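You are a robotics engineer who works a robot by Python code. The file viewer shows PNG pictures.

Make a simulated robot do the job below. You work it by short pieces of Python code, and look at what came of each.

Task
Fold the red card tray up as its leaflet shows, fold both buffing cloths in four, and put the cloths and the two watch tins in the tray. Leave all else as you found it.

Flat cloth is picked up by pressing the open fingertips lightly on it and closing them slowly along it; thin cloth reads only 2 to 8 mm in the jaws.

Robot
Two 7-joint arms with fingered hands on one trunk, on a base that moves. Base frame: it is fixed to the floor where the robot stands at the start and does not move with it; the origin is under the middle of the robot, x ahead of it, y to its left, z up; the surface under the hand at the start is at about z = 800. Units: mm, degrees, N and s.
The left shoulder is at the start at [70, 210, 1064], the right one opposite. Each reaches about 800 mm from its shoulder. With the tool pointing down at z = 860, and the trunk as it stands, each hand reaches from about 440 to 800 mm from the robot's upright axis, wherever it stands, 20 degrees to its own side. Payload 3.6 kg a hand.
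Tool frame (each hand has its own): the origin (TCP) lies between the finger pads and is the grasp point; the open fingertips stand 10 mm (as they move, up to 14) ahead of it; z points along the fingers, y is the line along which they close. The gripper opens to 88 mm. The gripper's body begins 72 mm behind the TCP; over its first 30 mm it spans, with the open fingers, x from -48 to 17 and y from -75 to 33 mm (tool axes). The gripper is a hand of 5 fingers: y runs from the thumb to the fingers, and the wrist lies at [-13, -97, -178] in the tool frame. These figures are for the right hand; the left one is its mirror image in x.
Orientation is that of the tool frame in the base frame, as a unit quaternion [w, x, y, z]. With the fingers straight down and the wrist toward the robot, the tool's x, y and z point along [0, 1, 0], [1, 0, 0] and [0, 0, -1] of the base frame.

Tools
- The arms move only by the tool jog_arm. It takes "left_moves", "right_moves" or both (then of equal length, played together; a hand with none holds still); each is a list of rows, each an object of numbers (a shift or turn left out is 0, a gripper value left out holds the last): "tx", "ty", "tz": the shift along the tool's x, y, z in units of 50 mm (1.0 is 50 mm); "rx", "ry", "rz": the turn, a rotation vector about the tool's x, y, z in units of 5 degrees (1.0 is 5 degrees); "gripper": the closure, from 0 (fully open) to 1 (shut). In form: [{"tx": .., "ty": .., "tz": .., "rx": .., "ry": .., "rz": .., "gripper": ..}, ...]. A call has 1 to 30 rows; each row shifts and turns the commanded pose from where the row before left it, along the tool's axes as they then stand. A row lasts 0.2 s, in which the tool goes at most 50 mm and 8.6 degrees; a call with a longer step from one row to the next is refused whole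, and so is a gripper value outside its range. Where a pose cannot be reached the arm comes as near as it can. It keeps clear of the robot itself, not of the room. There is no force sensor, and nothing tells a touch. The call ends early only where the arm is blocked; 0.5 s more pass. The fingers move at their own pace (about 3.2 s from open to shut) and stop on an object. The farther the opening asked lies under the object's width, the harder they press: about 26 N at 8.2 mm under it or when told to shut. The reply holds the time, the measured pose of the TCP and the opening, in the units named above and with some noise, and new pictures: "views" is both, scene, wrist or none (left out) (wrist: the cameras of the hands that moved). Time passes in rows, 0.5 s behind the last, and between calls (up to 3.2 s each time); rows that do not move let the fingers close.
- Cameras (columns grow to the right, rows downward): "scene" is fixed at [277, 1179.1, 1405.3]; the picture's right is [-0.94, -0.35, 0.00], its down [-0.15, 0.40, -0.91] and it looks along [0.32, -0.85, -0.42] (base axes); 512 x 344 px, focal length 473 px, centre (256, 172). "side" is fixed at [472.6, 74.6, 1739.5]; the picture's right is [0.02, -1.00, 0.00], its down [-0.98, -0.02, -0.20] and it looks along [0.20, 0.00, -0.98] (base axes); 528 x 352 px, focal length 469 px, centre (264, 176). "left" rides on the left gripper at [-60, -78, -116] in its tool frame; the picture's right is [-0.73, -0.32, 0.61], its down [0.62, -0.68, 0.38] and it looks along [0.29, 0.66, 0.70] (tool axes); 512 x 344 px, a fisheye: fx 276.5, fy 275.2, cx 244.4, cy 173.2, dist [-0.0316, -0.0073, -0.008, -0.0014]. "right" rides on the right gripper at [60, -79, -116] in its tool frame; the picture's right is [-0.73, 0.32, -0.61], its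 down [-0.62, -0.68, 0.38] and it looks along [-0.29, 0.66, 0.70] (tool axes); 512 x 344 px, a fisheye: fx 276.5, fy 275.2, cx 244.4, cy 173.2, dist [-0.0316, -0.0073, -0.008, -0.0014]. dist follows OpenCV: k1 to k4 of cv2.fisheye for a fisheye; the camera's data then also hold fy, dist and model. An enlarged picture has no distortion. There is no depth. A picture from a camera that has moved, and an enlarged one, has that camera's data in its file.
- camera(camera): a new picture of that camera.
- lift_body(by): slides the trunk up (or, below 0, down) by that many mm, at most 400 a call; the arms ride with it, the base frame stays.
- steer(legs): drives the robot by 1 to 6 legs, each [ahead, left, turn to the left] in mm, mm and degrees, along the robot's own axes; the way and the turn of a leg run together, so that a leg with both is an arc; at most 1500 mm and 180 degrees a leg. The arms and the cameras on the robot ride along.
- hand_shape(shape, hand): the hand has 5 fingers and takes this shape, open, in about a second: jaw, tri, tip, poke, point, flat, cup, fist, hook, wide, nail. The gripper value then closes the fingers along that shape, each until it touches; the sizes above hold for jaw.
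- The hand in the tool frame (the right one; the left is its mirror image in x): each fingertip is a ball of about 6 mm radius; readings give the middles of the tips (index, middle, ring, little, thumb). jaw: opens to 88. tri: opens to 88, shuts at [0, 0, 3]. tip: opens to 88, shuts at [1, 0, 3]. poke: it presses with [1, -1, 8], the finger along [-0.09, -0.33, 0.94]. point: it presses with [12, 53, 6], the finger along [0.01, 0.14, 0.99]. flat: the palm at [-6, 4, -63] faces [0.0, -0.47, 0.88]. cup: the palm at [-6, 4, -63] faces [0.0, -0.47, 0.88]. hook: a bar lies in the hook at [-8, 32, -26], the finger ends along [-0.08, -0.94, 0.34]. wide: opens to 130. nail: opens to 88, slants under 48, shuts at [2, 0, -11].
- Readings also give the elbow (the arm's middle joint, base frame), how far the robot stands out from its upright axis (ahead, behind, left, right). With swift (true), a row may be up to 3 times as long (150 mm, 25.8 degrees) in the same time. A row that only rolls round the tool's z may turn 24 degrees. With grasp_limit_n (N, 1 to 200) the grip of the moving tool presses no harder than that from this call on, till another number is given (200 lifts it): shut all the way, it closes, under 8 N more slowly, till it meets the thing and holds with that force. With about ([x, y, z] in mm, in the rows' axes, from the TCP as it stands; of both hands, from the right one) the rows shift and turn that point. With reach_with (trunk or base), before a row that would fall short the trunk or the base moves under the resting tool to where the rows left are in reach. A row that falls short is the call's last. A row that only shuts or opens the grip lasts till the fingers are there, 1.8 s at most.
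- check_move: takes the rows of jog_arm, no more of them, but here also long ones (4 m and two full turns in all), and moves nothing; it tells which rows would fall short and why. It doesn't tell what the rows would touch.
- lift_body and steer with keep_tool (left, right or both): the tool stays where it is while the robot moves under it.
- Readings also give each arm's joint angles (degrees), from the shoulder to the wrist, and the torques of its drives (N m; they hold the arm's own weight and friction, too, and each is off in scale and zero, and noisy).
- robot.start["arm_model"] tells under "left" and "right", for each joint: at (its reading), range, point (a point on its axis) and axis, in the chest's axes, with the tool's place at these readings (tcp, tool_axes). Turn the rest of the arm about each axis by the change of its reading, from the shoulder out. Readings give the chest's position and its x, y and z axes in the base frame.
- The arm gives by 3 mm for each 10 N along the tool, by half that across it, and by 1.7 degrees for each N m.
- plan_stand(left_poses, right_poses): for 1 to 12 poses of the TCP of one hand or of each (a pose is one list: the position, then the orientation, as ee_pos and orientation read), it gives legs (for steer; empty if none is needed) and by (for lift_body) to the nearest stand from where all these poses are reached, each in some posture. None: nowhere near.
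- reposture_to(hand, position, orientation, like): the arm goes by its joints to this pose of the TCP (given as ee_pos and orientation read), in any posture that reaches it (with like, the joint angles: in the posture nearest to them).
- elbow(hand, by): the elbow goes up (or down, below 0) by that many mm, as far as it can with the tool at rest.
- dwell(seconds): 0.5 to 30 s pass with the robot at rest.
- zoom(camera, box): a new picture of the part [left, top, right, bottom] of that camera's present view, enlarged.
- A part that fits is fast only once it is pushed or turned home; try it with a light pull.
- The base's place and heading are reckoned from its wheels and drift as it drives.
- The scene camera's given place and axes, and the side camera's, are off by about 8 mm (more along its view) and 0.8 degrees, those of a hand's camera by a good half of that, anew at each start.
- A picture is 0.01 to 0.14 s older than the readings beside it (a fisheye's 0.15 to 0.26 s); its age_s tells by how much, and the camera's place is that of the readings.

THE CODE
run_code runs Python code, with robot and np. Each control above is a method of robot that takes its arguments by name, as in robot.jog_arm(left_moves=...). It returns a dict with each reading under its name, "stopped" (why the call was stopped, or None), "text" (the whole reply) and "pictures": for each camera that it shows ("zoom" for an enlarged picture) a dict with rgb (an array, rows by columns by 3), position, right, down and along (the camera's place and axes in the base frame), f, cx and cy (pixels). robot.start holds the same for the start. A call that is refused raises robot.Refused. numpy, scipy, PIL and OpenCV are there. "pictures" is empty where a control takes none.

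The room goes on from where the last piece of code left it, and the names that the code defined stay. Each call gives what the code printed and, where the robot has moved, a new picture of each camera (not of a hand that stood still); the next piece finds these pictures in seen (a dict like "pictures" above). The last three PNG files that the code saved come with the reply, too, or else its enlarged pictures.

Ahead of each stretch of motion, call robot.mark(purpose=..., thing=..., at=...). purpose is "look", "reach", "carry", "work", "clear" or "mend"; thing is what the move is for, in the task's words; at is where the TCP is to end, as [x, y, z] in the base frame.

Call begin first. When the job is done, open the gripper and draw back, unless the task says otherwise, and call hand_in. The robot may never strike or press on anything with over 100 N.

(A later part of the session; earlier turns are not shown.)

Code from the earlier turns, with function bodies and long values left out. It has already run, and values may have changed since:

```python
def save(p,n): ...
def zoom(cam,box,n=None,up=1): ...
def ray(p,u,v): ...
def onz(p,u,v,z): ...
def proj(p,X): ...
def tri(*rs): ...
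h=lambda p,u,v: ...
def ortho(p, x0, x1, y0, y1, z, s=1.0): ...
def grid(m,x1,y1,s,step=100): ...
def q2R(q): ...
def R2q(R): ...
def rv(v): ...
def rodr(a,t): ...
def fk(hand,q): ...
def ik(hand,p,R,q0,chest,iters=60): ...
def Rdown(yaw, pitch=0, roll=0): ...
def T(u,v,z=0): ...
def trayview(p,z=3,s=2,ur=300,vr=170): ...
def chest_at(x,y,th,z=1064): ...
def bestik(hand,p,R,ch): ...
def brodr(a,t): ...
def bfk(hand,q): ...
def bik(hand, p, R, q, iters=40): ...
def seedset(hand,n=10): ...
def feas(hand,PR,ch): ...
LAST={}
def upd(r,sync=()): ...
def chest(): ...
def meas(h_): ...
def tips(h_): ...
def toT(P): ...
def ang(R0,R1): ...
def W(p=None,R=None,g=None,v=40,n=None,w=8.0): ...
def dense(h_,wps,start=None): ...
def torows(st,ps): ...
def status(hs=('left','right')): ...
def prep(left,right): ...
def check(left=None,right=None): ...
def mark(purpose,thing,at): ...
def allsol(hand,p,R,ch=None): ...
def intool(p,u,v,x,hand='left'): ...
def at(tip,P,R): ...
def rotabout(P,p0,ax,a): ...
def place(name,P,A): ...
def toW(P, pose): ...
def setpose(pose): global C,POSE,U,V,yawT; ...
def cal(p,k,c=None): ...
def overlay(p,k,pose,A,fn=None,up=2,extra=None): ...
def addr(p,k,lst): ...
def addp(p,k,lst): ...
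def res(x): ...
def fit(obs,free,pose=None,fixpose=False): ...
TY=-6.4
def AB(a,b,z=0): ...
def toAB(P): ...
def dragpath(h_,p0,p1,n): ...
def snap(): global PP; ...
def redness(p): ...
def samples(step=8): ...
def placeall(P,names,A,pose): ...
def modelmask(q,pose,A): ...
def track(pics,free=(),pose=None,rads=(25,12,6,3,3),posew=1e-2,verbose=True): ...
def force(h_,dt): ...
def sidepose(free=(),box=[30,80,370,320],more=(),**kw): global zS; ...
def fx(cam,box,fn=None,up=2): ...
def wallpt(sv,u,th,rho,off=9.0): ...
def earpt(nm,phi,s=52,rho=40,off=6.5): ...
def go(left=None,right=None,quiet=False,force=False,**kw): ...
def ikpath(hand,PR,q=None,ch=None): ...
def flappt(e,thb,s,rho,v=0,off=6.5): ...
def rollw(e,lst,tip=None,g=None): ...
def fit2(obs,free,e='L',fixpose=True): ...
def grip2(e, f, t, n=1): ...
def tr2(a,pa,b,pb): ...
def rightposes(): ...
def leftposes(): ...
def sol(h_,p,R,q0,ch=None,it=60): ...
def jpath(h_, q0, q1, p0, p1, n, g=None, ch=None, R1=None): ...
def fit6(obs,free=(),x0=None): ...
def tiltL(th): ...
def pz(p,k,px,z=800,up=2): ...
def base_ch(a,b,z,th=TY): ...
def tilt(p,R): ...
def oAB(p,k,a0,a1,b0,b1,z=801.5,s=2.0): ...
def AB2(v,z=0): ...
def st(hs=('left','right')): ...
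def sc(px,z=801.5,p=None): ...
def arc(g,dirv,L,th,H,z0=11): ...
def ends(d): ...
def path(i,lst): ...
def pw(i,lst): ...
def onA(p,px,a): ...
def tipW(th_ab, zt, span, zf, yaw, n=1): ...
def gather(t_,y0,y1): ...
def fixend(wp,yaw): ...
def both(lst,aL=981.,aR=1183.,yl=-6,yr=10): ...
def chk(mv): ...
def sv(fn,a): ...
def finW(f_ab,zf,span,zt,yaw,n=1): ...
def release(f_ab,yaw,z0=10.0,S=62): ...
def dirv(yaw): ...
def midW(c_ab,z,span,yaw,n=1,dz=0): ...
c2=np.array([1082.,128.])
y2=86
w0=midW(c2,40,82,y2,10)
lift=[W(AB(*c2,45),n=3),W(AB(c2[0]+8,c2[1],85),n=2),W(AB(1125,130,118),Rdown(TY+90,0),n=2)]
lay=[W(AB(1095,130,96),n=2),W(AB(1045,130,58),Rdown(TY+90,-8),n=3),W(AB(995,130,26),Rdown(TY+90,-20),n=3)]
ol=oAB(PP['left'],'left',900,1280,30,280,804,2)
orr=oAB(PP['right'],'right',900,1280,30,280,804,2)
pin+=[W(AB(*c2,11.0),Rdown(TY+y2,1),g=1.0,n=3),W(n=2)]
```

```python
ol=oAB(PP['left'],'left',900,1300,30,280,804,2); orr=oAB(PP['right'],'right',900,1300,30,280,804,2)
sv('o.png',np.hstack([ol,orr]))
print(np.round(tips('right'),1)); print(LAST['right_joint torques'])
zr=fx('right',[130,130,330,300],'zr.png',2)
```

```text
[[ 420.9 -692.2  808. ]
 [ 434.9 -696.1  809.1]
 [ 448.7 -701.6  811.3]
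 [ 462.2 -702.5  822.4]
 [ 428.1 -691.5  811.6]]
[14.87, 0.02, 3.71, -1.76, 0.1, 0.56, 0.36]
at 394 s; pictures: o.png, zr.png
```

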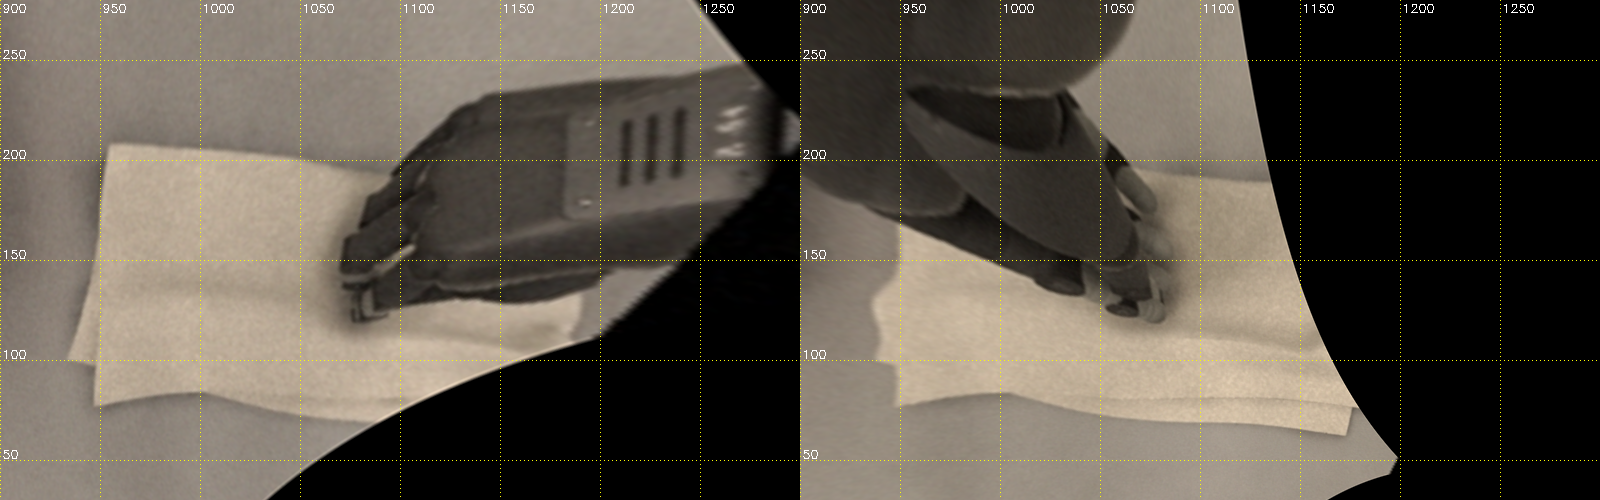

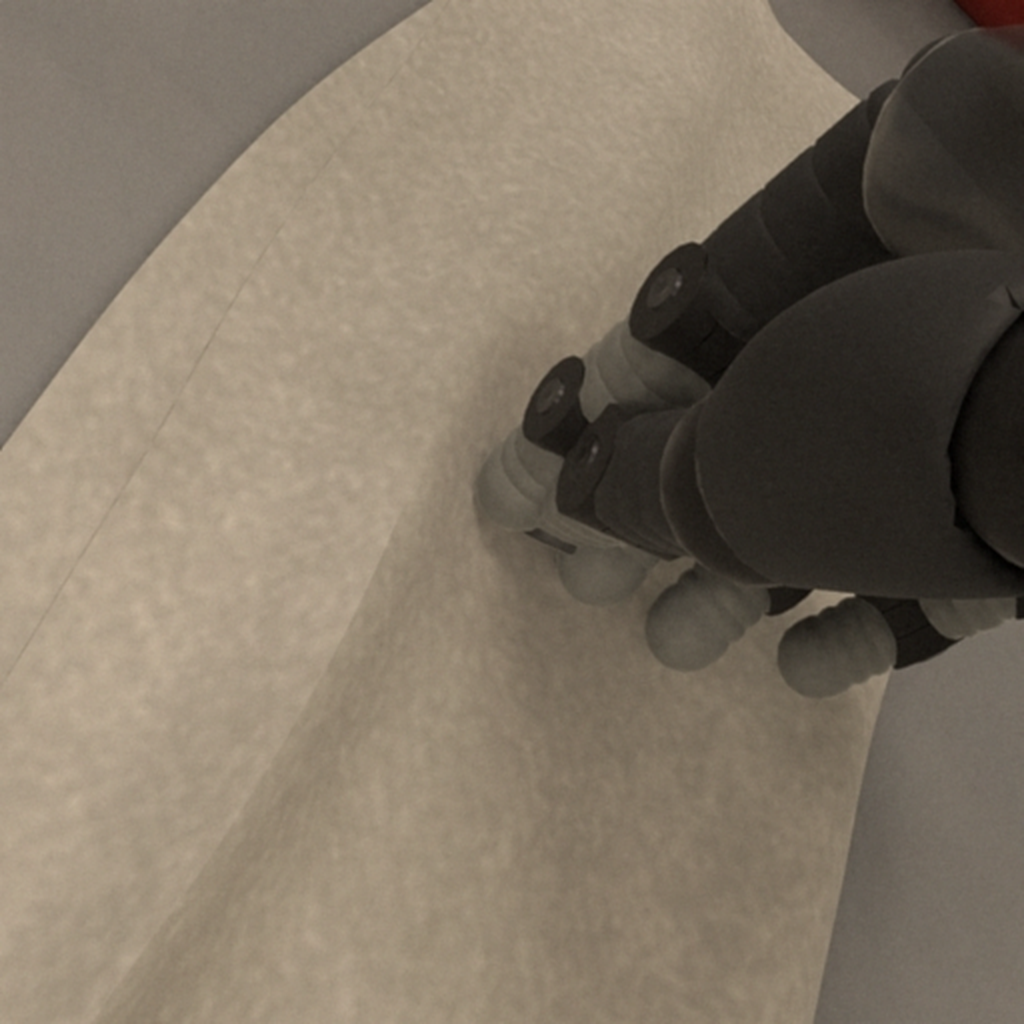

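```python
c2=np.array([1066.,131.]); y2=85
mark('mend','cream buffing cloth',AB(*c2,9))
go(right=[W(AB(1078,129,28),g=0.8,n=2),midW(c2,26,84,y2,9),midW(c2,12,84,y2,2),midW(c2,6.4,84,y2,2)],quiet=True); st(('right',)); print(LAST['right_joint torques'])
go(right=[midW(c2,6.4,54,y2,7)],quiet=True); st(('right',)); print(LAST['right_joint torques'])
snap()
zc=fx('scene',[355,85,425,135],'zc.png',2)
ol=oAB(PP['left'],'left',900,1300,30,280,804,2); orr=oAB(PP['right'],'right',900,1300,30,280,804,2)
sv('o.png',np.hstack([ol,orr]))
```

```text
right AB [1067.4  129.6   11.1] dev [-1.6 -1.2  2.5] w 73.2 tips [[1025.2, 128.2, 8.1], [1026.4, 142.4, 8.1], [1027.3, 156.4, 11.6], [1109.9, 125.9, 6.9]]
[13.14, 1.32, 3.14, -1.85, -0.03, 0.33, 0.28]
right AB [1068.1  129.8   10.8] dev [-1.4 -1.9  2.2] w 32.9 tips [[1046.8, 125.4, 8.8], [1045.6, 141.2, 8.3], [1048.6, 154.7, 11.3], [1084.4, 127.8, 9.7]]
[13.9, 0.93, 4.14, -2.11, -0.04, 0.53, 0.28]
at 401 s; pictures: scene, right, side, zc.png, o.png
```

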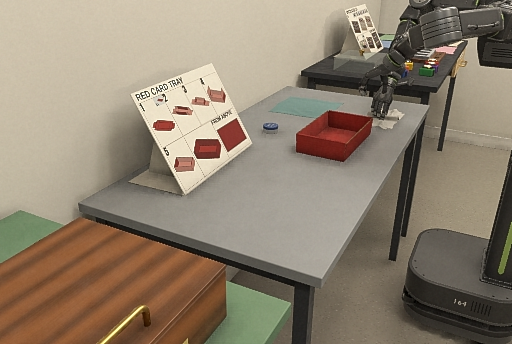

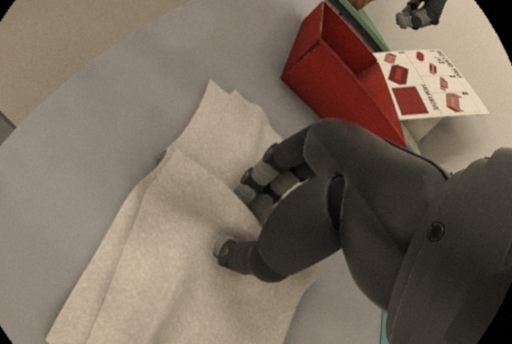

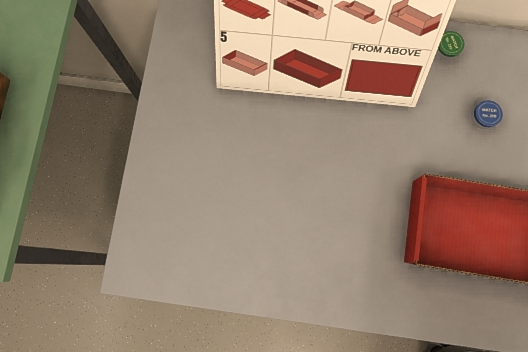

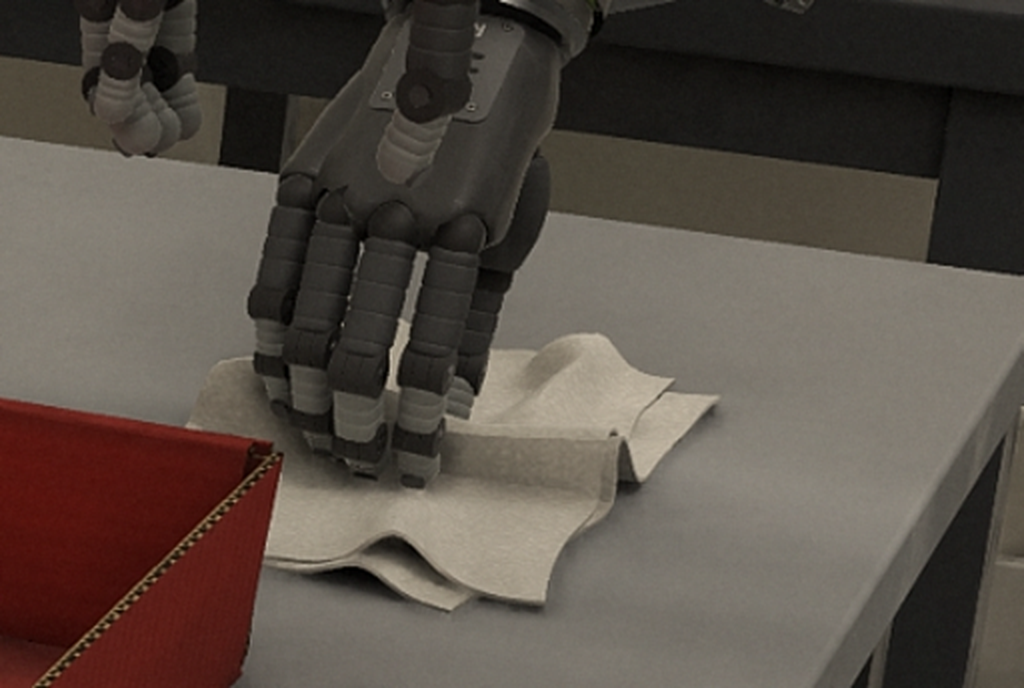

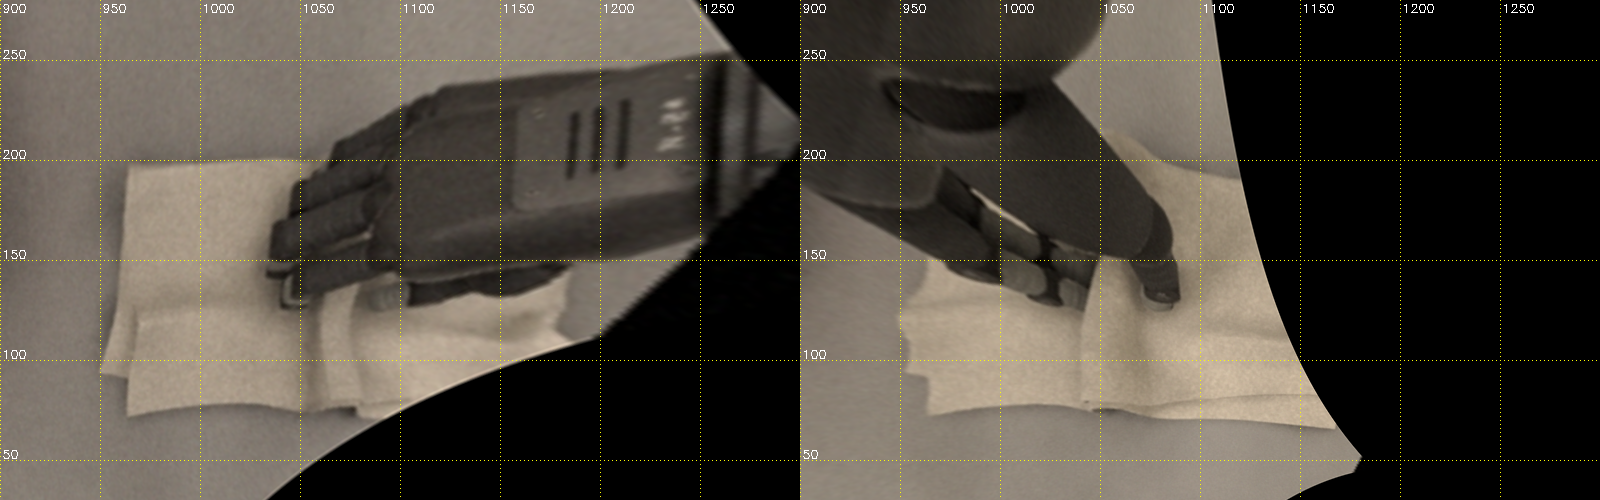

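```python
mark('work','cream buffing cloth',AB(1066,131,60))
go(right=[midW(c2,7.0,20,y2,7),W(AB(*c2,9.5),Rdown(TY+y2,1),g=1.0,n=3),W(n=2),W(AB(*c2,25),n=2),W(AB(*c2,60),n=3)],quiet=True); st(('right',))
snap()
zc=fx('scene',[355,85,425,135],'zc.png',2)
zl=fx('left',[340,20,512,250],'zl.png',2)
```

```text
right AB [1067.6  129.9   61.1] dev [-1.3 -1.4  1.1] w 4.0 tips [[1056.5, 130.2, 57.4], [1062.1, 141.6, 58.7], [1067.0, 152.4, 60.9], [1066.9, 128.2, 62.2]]
at 405 s; pictures: scene, right, side, zc.png, zl.png
```

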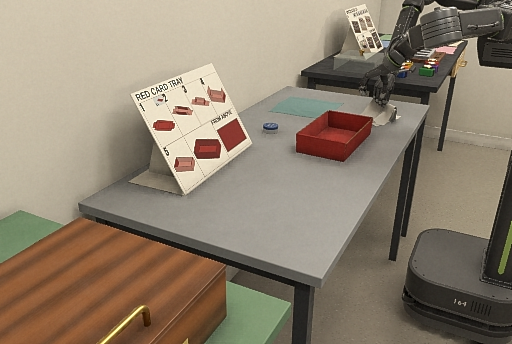

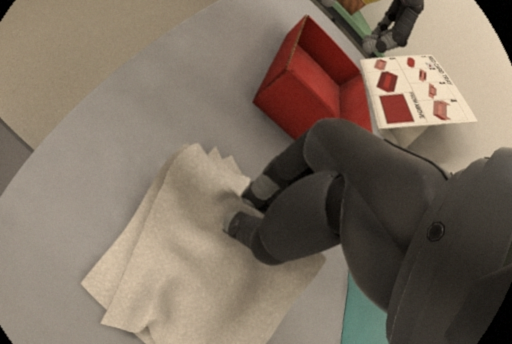

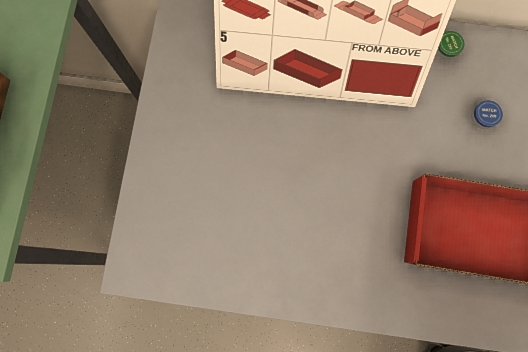

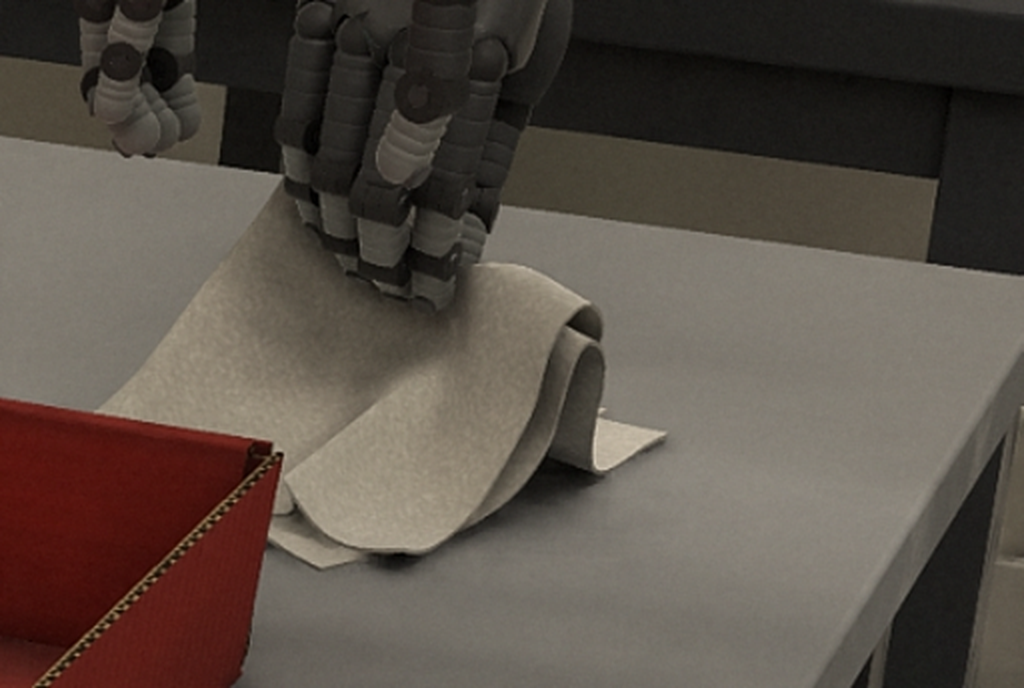

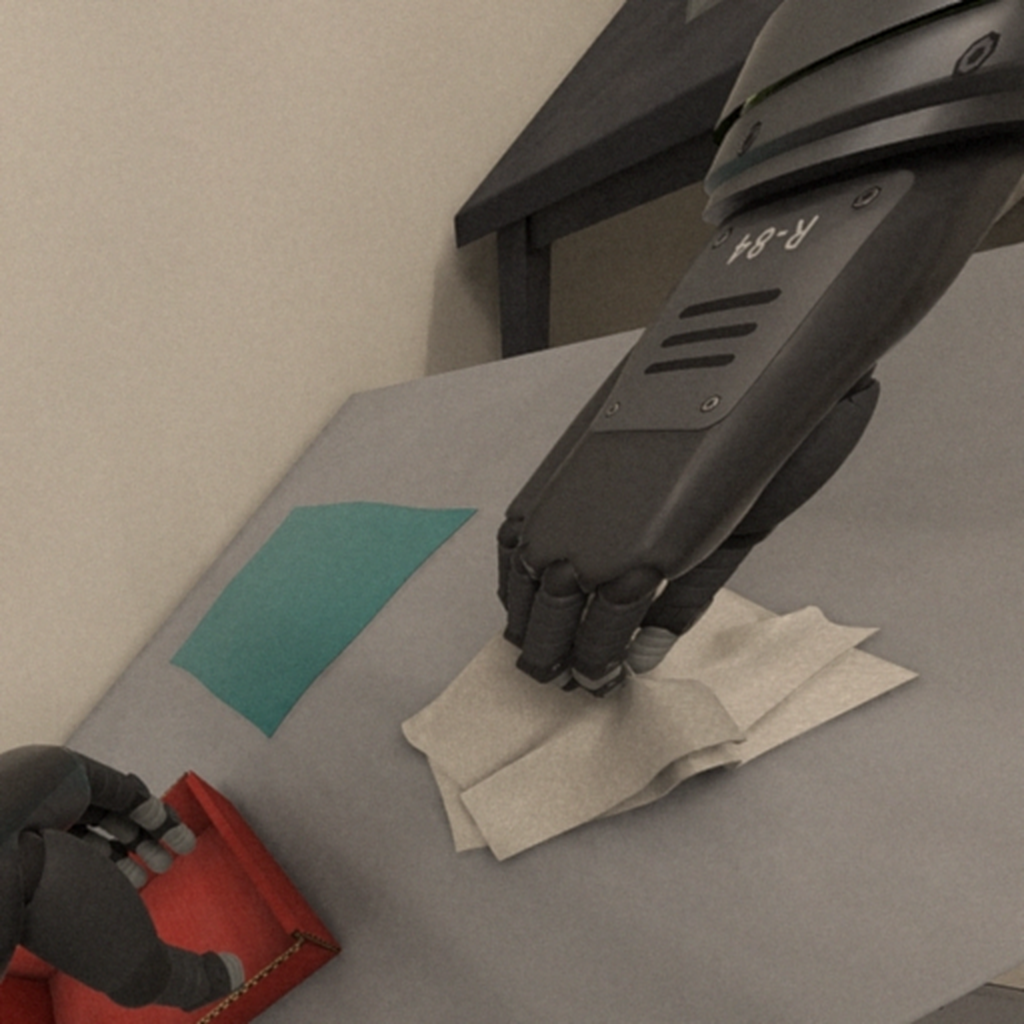

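```python
mark('work','cream buffing cloth',AB(1105,135,135))
go(right=[W(AB(1070,132,100),n=2),W(AB(1105,135,135),Rdown(TY+88,0),n=3)],quiet=True); st(('right',))
snap()
zc=fx('scene',[355,75,425,135],'zc.png',2)
zl=fx('left',[340,0,512,230],'zl.png',2)
```

```text
right AB [1106.9  134.4  135.9] dev [-0.8 -1.8  0.9] w 4.0 tips [[1095.9, 134.2, 132.0], [1100.9, 145.9, 133.4], [1105.3, 156.9, 135.7], [1106.3, 132.6, 137.0]]
at 408 s; pictures: scene, right, side, zc.png, zl.png
```

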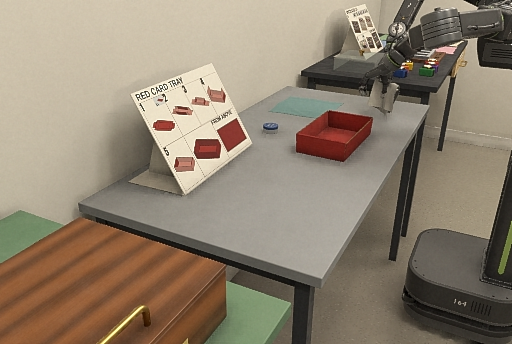

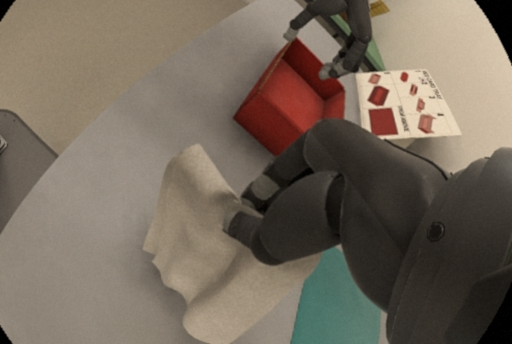

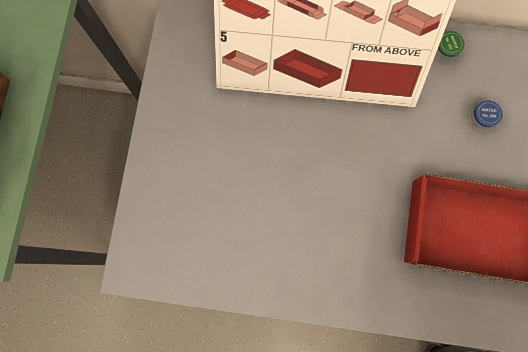

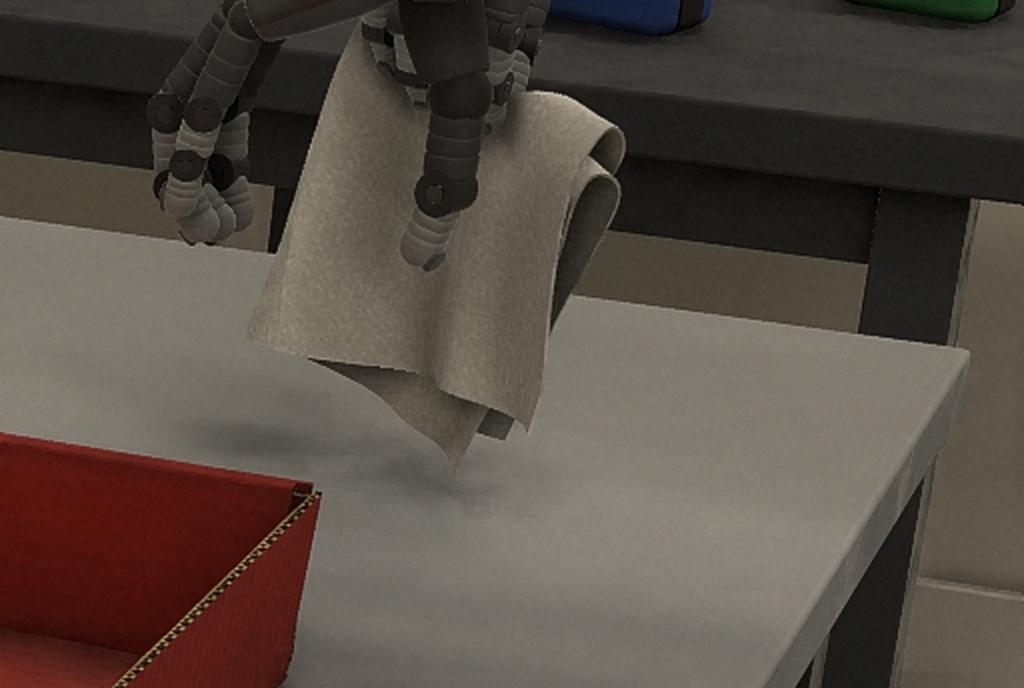

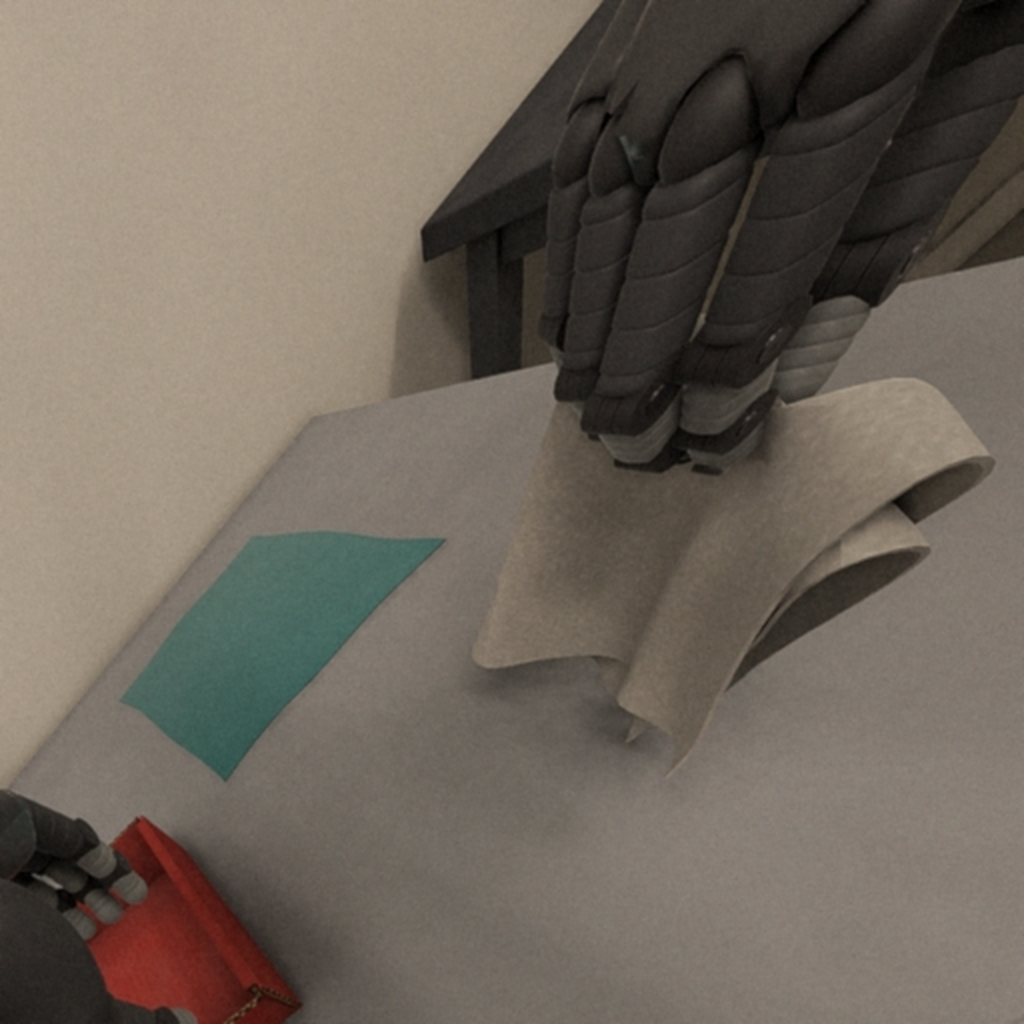

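```python
for nm,p1,p2 in [('lead spine',(483,662),(252,340)),('lead outer near',(668,778),(527,432)),('lead inner near',(628,741),(455,472)),('top outer near',(990,462),(622,140)),('top inner near',(925,548),(618,190))]:
    r=tr2((zl,'left'),p1,(zc,'scene'),p2); print(nm,r)
zr=fx('right',[110,120,350,344],'zr.png',2)
```

```text
lead spine (array([ 503.2, -702.4,  843.5]), [np.float64(4.8967921577928175), np.float64(4.89679215779278)])
lead outer near (array([ 405.6, -669.1,  834.3]), [np.float64(2.478742725794089), np.float64(2.4787427257941)])
lead inner near (array([ 431. , -698.6,  807.9]), [np.float64(1.6230846020570473), np.float64(1.6230846020570608)])
top outer near (array([ 390. , -694.2,  931.2]), [np.float64(1.8448522881565408), np.float64(1.8448522881566158)])
top inner near (array([ 389.1, -690.3,  915.2]), [np.float64(1.589618516153016), np.float64(1.589618516152781)])
at 408 s; pictures: zr.png
```

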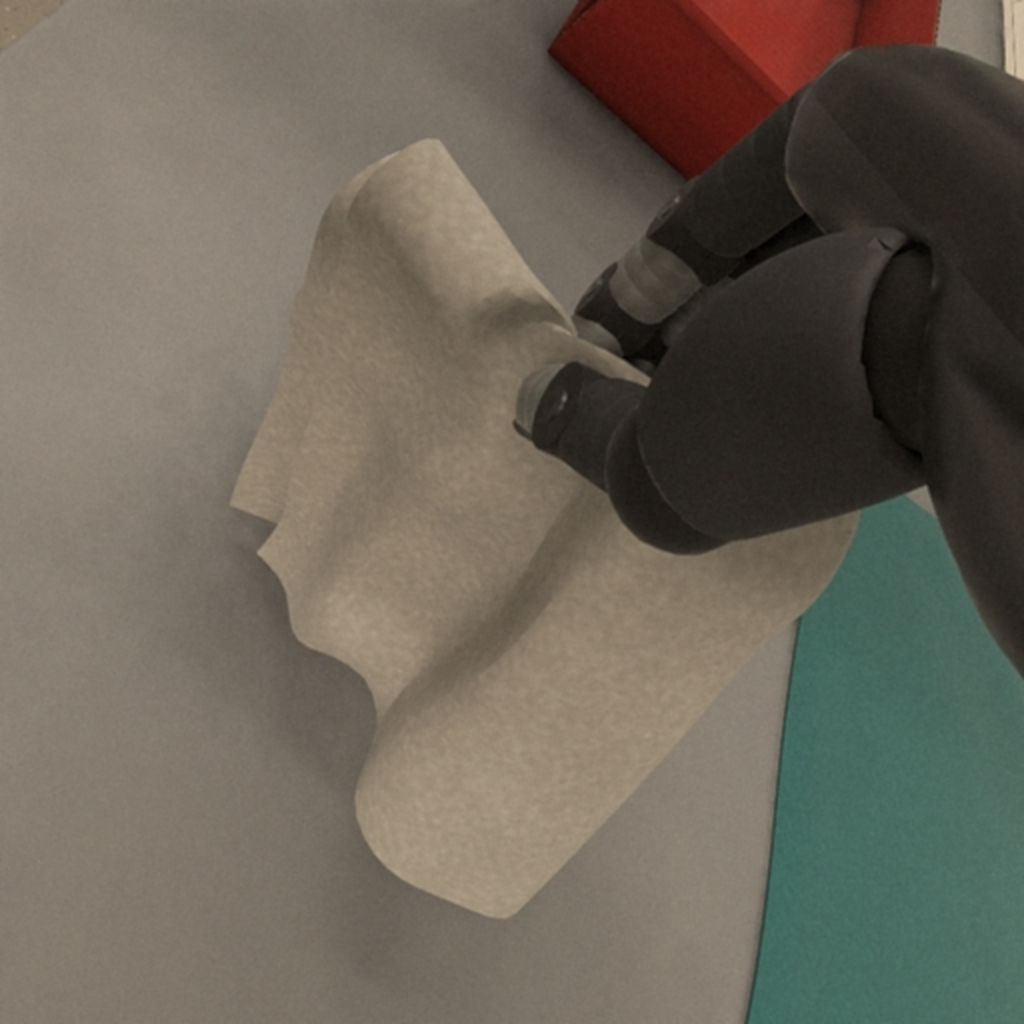

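```python
for nm,p1,p2 in [('lead spine',(483,662),(252,340)),('lead outer near',(668,778),(527,432)),('lead inner near',(628,741),(455,472)),('top outer near',(990,462),(622,140)),('top inner near',(925,548),(618,190))]:
    print(nm,toAB(tr2((zl,'left'),p1,(zc,'scene'),p2)[0]).round(0))
for nm,px in [('trail inner near',(231,504)),('trail outer near',(258,552)),('trail spine',(505,915))]:
    print(nm,[toAB(pz(zr,'right',px,800+z)).round(0).tolist() for z in (10,25,40,55)])
```

```text
lead spine [1081.  204.   44.]
lead outer near [1059.  103.   34.]
lead inner near [1086.  132.    8.]
top outer near [1086.   91.  131.]
top inner near [1082.   89.  115.]
trail inner near [[1107.0, 119.0, 10.0], [1112.0, 116.0, 25.0], [1116.0, 114.0, 40.0], [1121.0, 111.0, 55.0]]
trail outer near [[1114.0, 132.0, 10.0], [1118.0, 128.0, 25.0], [1122.0, 125.0, 40.0], [1126.0, 121.0, 55.0]]
trail spine [[1160.0, 237.0, 10.0], [1161.0, 227.0, 25.0], [1163.0, 217.0, 40.0], [1164.0, 207.0, 55.0]]
at 408 s; pictures: none, as the robot has not moved
```

```python
lay=[W(AB(1165,138,135),Rdown(TY+90,-22),n=4),W(AB(1135,138,106),Rdown(TY+90,-26),n=2),W(AB(1085,138,70),n=3),W(AB(1035,138,43),Rdown(TY+90,-28),n=3),W(AB(990,138,27),n=3)]
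print(chk(dict(right=lay)))
mark('work','cream buffing cloth',AB(990,138,27))
go(right=lay,quiet=True); st(('right',))
snap()
zc=fx('scene',[355,85,425,135],'zc.png',2)
zr=fx('right',[60,120,350,344],'zr.png',2)
ol=oAB(PP['left'],'left',900,1300,30,280,806,2); orr=oAB(PP['right'],'right',900,1300,30,280,806,2)
sv('o.png',np.hstack([ol,orr]))
```

```text
15 rows: every row is in reach
right AB [991.5 136.6  27.5] dev [-1.6 -1.3  0.5] w 4.0 tips [[983.6, 136.0, 18.9], [987.0, 147.8, 22.3], [989.3, 159.0, 26.1], [990.5, 134.8, 28.2]]
at 412 s; pictures: scene, right, side, zc.png, zr.png, o.png
```

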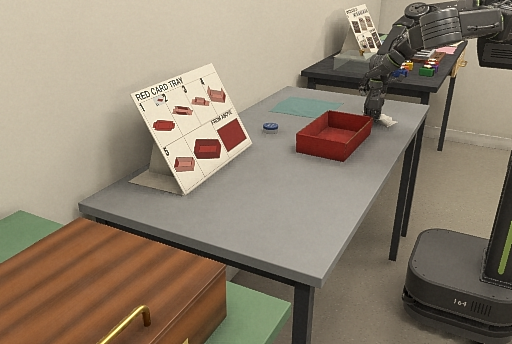

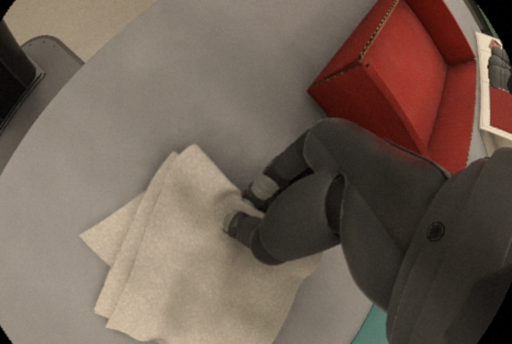

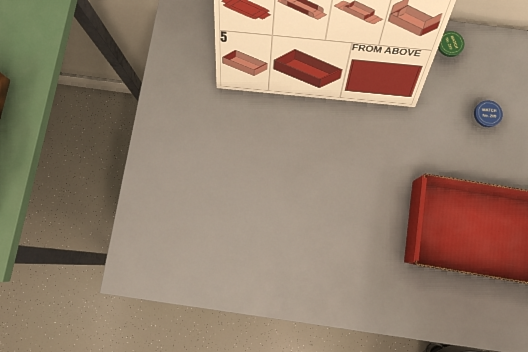

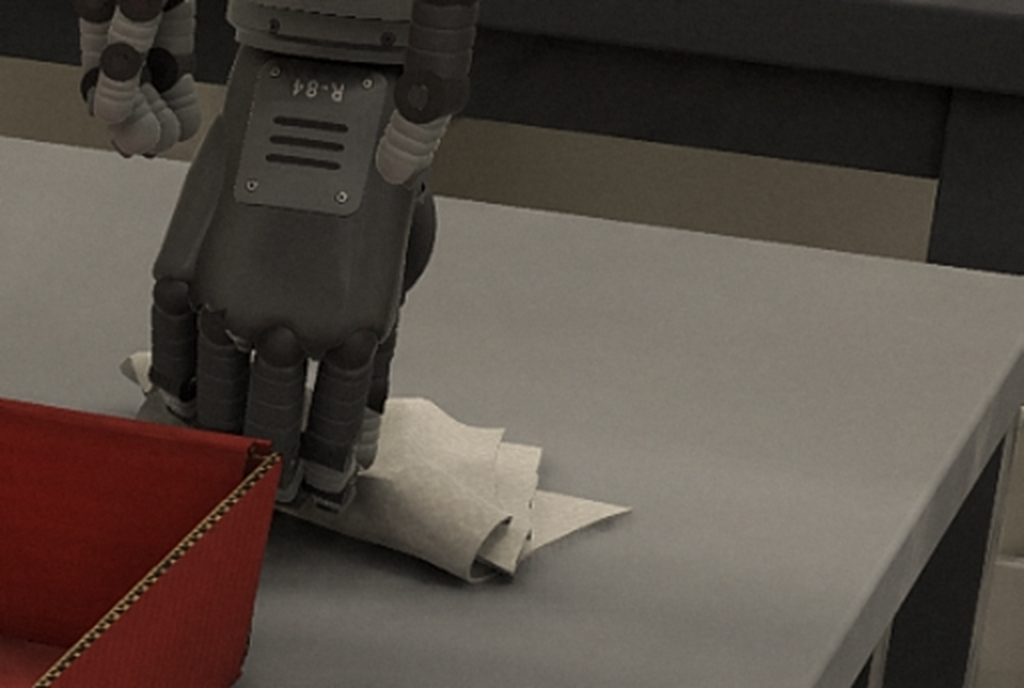

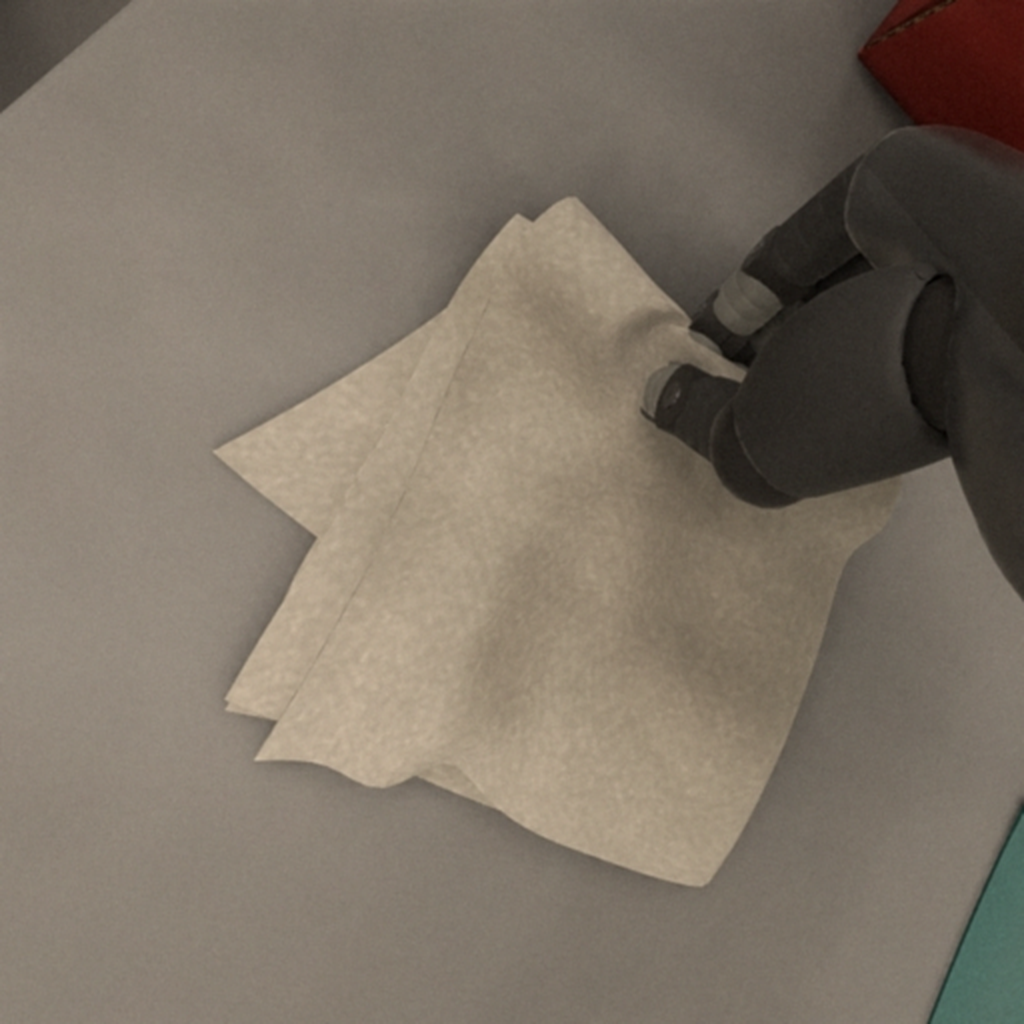

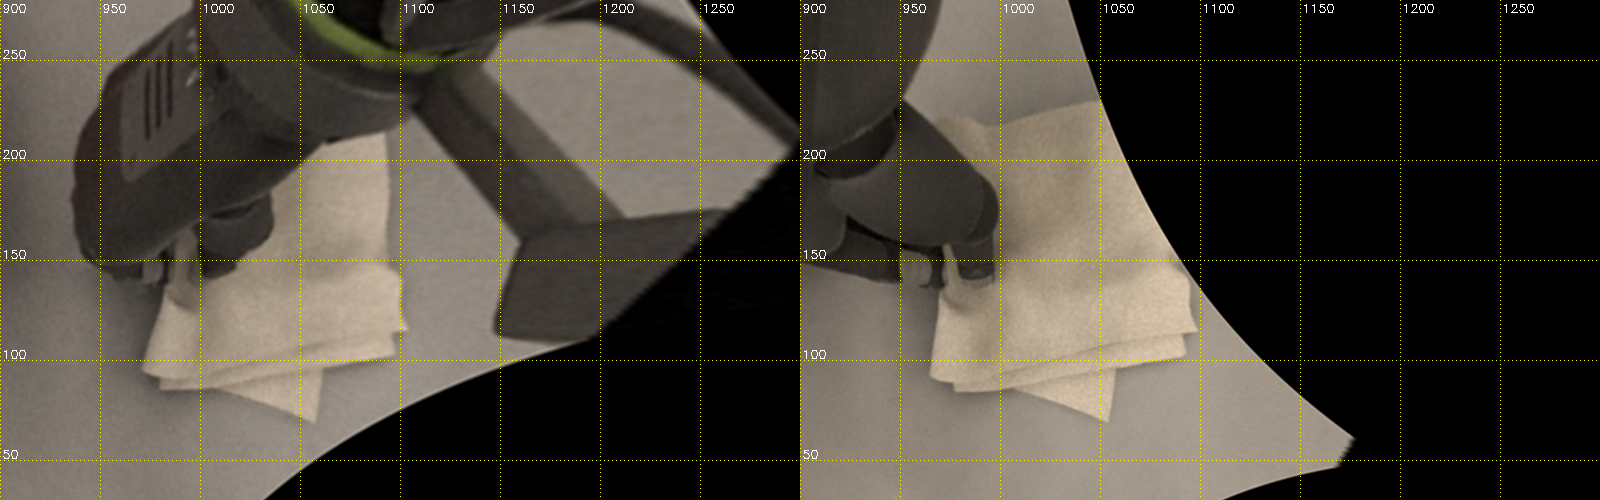

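```python
R90=lambda p: Rdown(TY+90,p)
flip=[W(AB(1015,138,70),R90(-12),n=3),W(AB(1020,138,118),R90(6),n=3),W(AB(1010,138,135),R90(22),n=2),W(AB(1040,136,106),R90(26),n=2),W(AB(1090,133,70),n=3),W(AB(1140,130,43),R90(28),n=3),W(AB(1185,128,27),n=3)]
print(chk(dict(right=flip)))
print({k:np.round(LAST[k],0) for k in LAST if 'right' in k and ('joint' in k or 'elbow' in k)})
```

```text
19 rows: every row is in reach
{'right_joint angles': array([  84.,   -4., -118.,   76.,  -88.,   52.,  171.]), 'right_joint torques': array([15.,  0.,  5., -2.,  0.,  0.,  0.]), 'right_elbow': array([ 363., -851., 1171.]), "right joints allow a turn about the tool's z of": array([  0., -40.])}
at 412 s; pictures: scene, side
```

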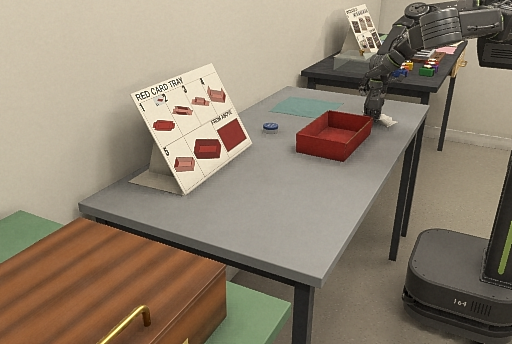

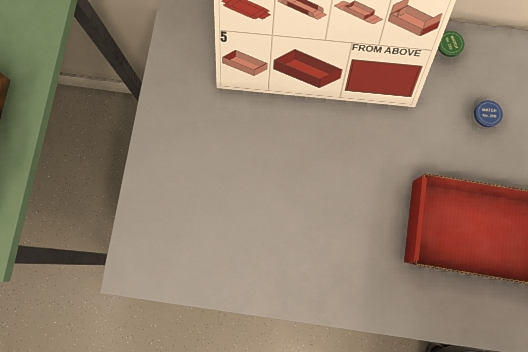

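```python
flip=[W(AB(1015,138,70),R90(-12),n=3),W(AB(1020,138,118),R90(8),n=3),W(AB(1010,138,135),R90(30),n=3),W(AB(1040,138,106),R90(33),n=2),W(AB(1090,138,70),n=3),W(AB(1140,138,42),R90(35),n=3),W(AB(1185,138,23),n=3)]
print(chk(dict(right=flip)))
mark('mend','cream buffing cloth',AB(1185,138,23))
go(right=flip,quiet=True); st(('right',))
snap()
zc=fx('scene',[355,85,425,135],'zc.png',2)
zl=fx('left',[380,0,512,200],'zl.png',2)
ol=oAB(PP['left'],'left',900,1300,30,280,806,2); orr=oAB(PP['right'],'right',900,1300,30,280,806,2)
sv('o.png',np.hstack([ol,orr]))
```

```text
20 rows: every row is in reach
right AB [1187.7  136.9   23.5] dev [-1.3 -2.6  0.5] w 3.4 tips [[1176.2, 133.7, 27.3], [1180.4, 146.2, 24.7], [1185.1, 160.0, 24.4], [1187.4, 131.0, 24.9]]
at 416 s; pictures: scene, right, side, zc.png, zl.png, o.png
```

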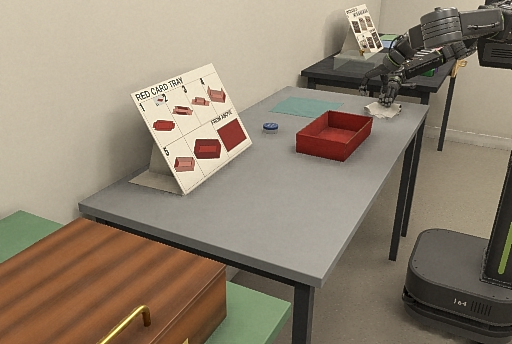

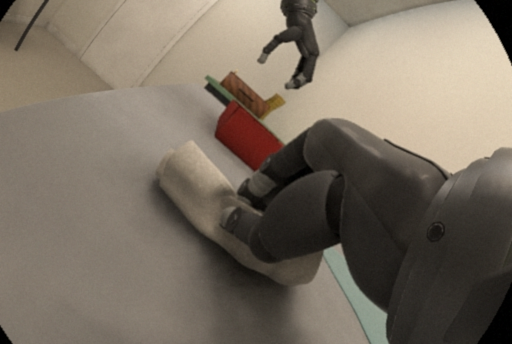

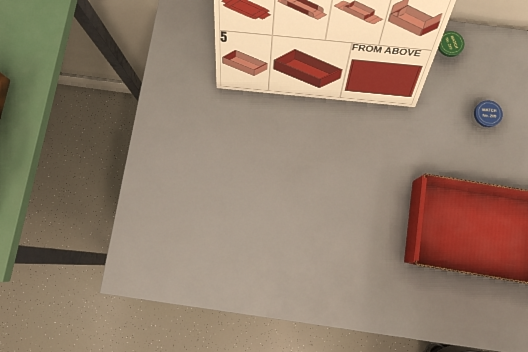

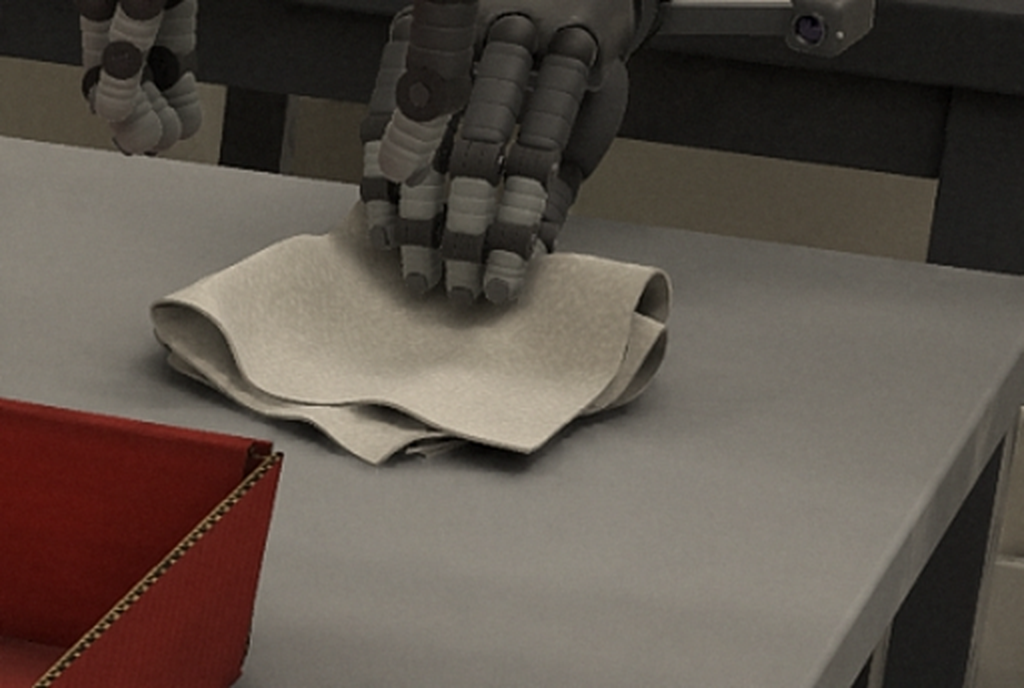

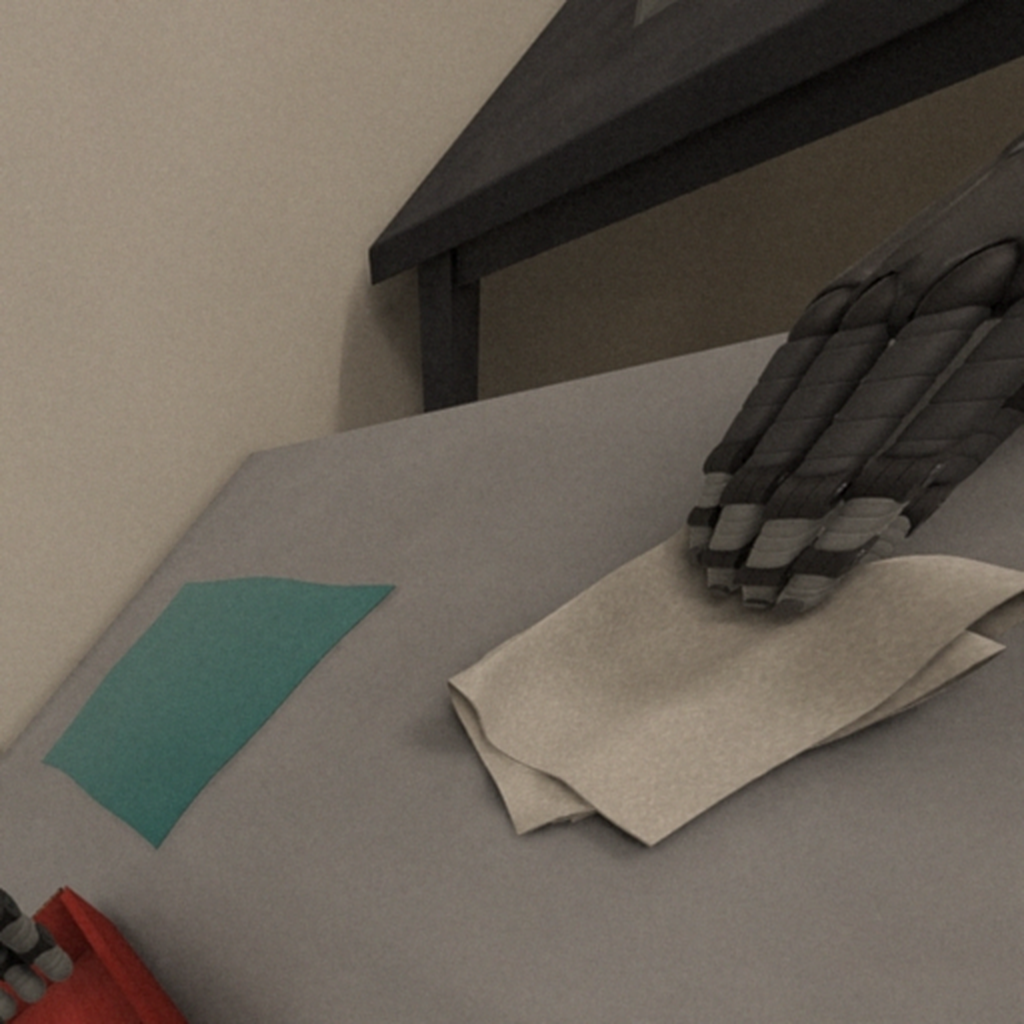

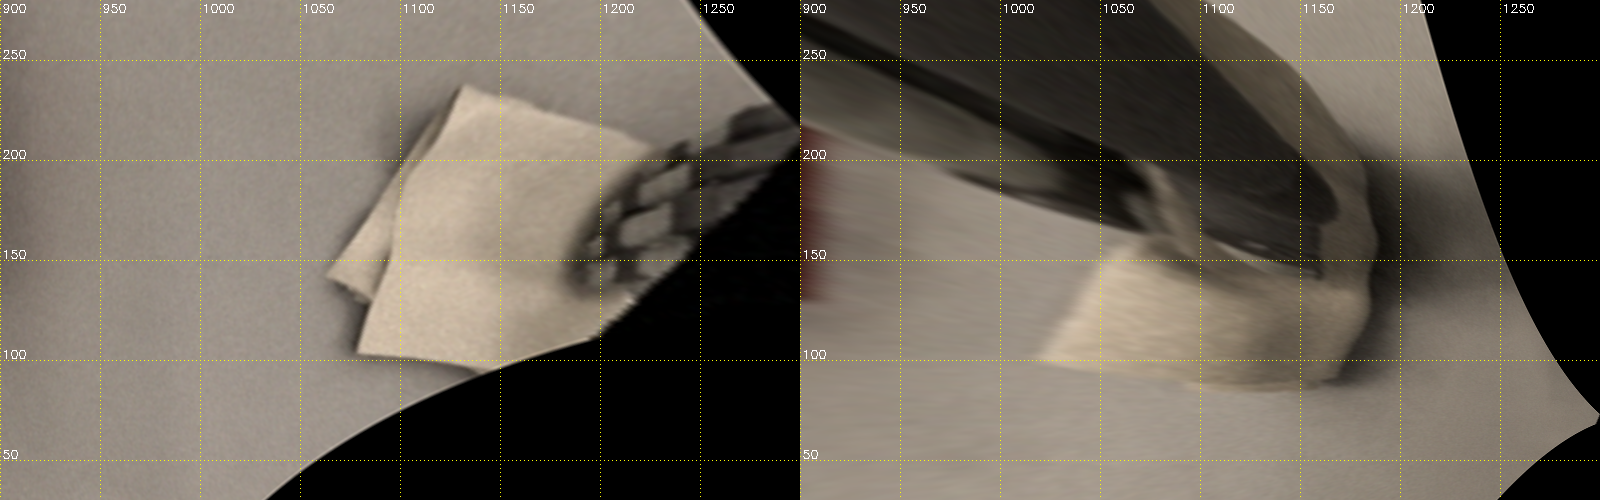

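```python
rel=[W(AB(1187,138,21),g=0.85,n=3),W(AB(1190,138,27),g=0.62,n=4),W(n=1),W(AB(1200,138,70),R90(20),n=3),W(AB(1120,125,110),Rdown(TY+25,0),n=9)]
print(chk(dict(right=rel)))
mark('clear','cream buffing cloth',AB(1120,125,110))
go(right=rel,quiet=True); st(('right',))
snap()
zc=fx('scene',[355,85,425,135],'zc.png',2)
zl=fx('left',[380,0,512,200],'zl.png',2)
ol=oAB(PP['left'],'left',1000,1260,50,280,804,3); orr=oAB(PP['right'],'right',1000,1260,50,280,804,3)
sv('o.png',np.hstack([ol,orr]))
```

```text
20 rows: every row is in reach
right AB [1122.4  124.6  110.6] dev [-0.7 -2.3  0.6] w 32.9 tips [[1108.7, 143.6, 107.9], [1120.3, 149.1, 107.7], [1133.1, 154.6, 110.4], [1132.7, 103.3, 107.4]]
at 422 s; pictures: scene, right, side, zc.png, zl.png, o.png
```

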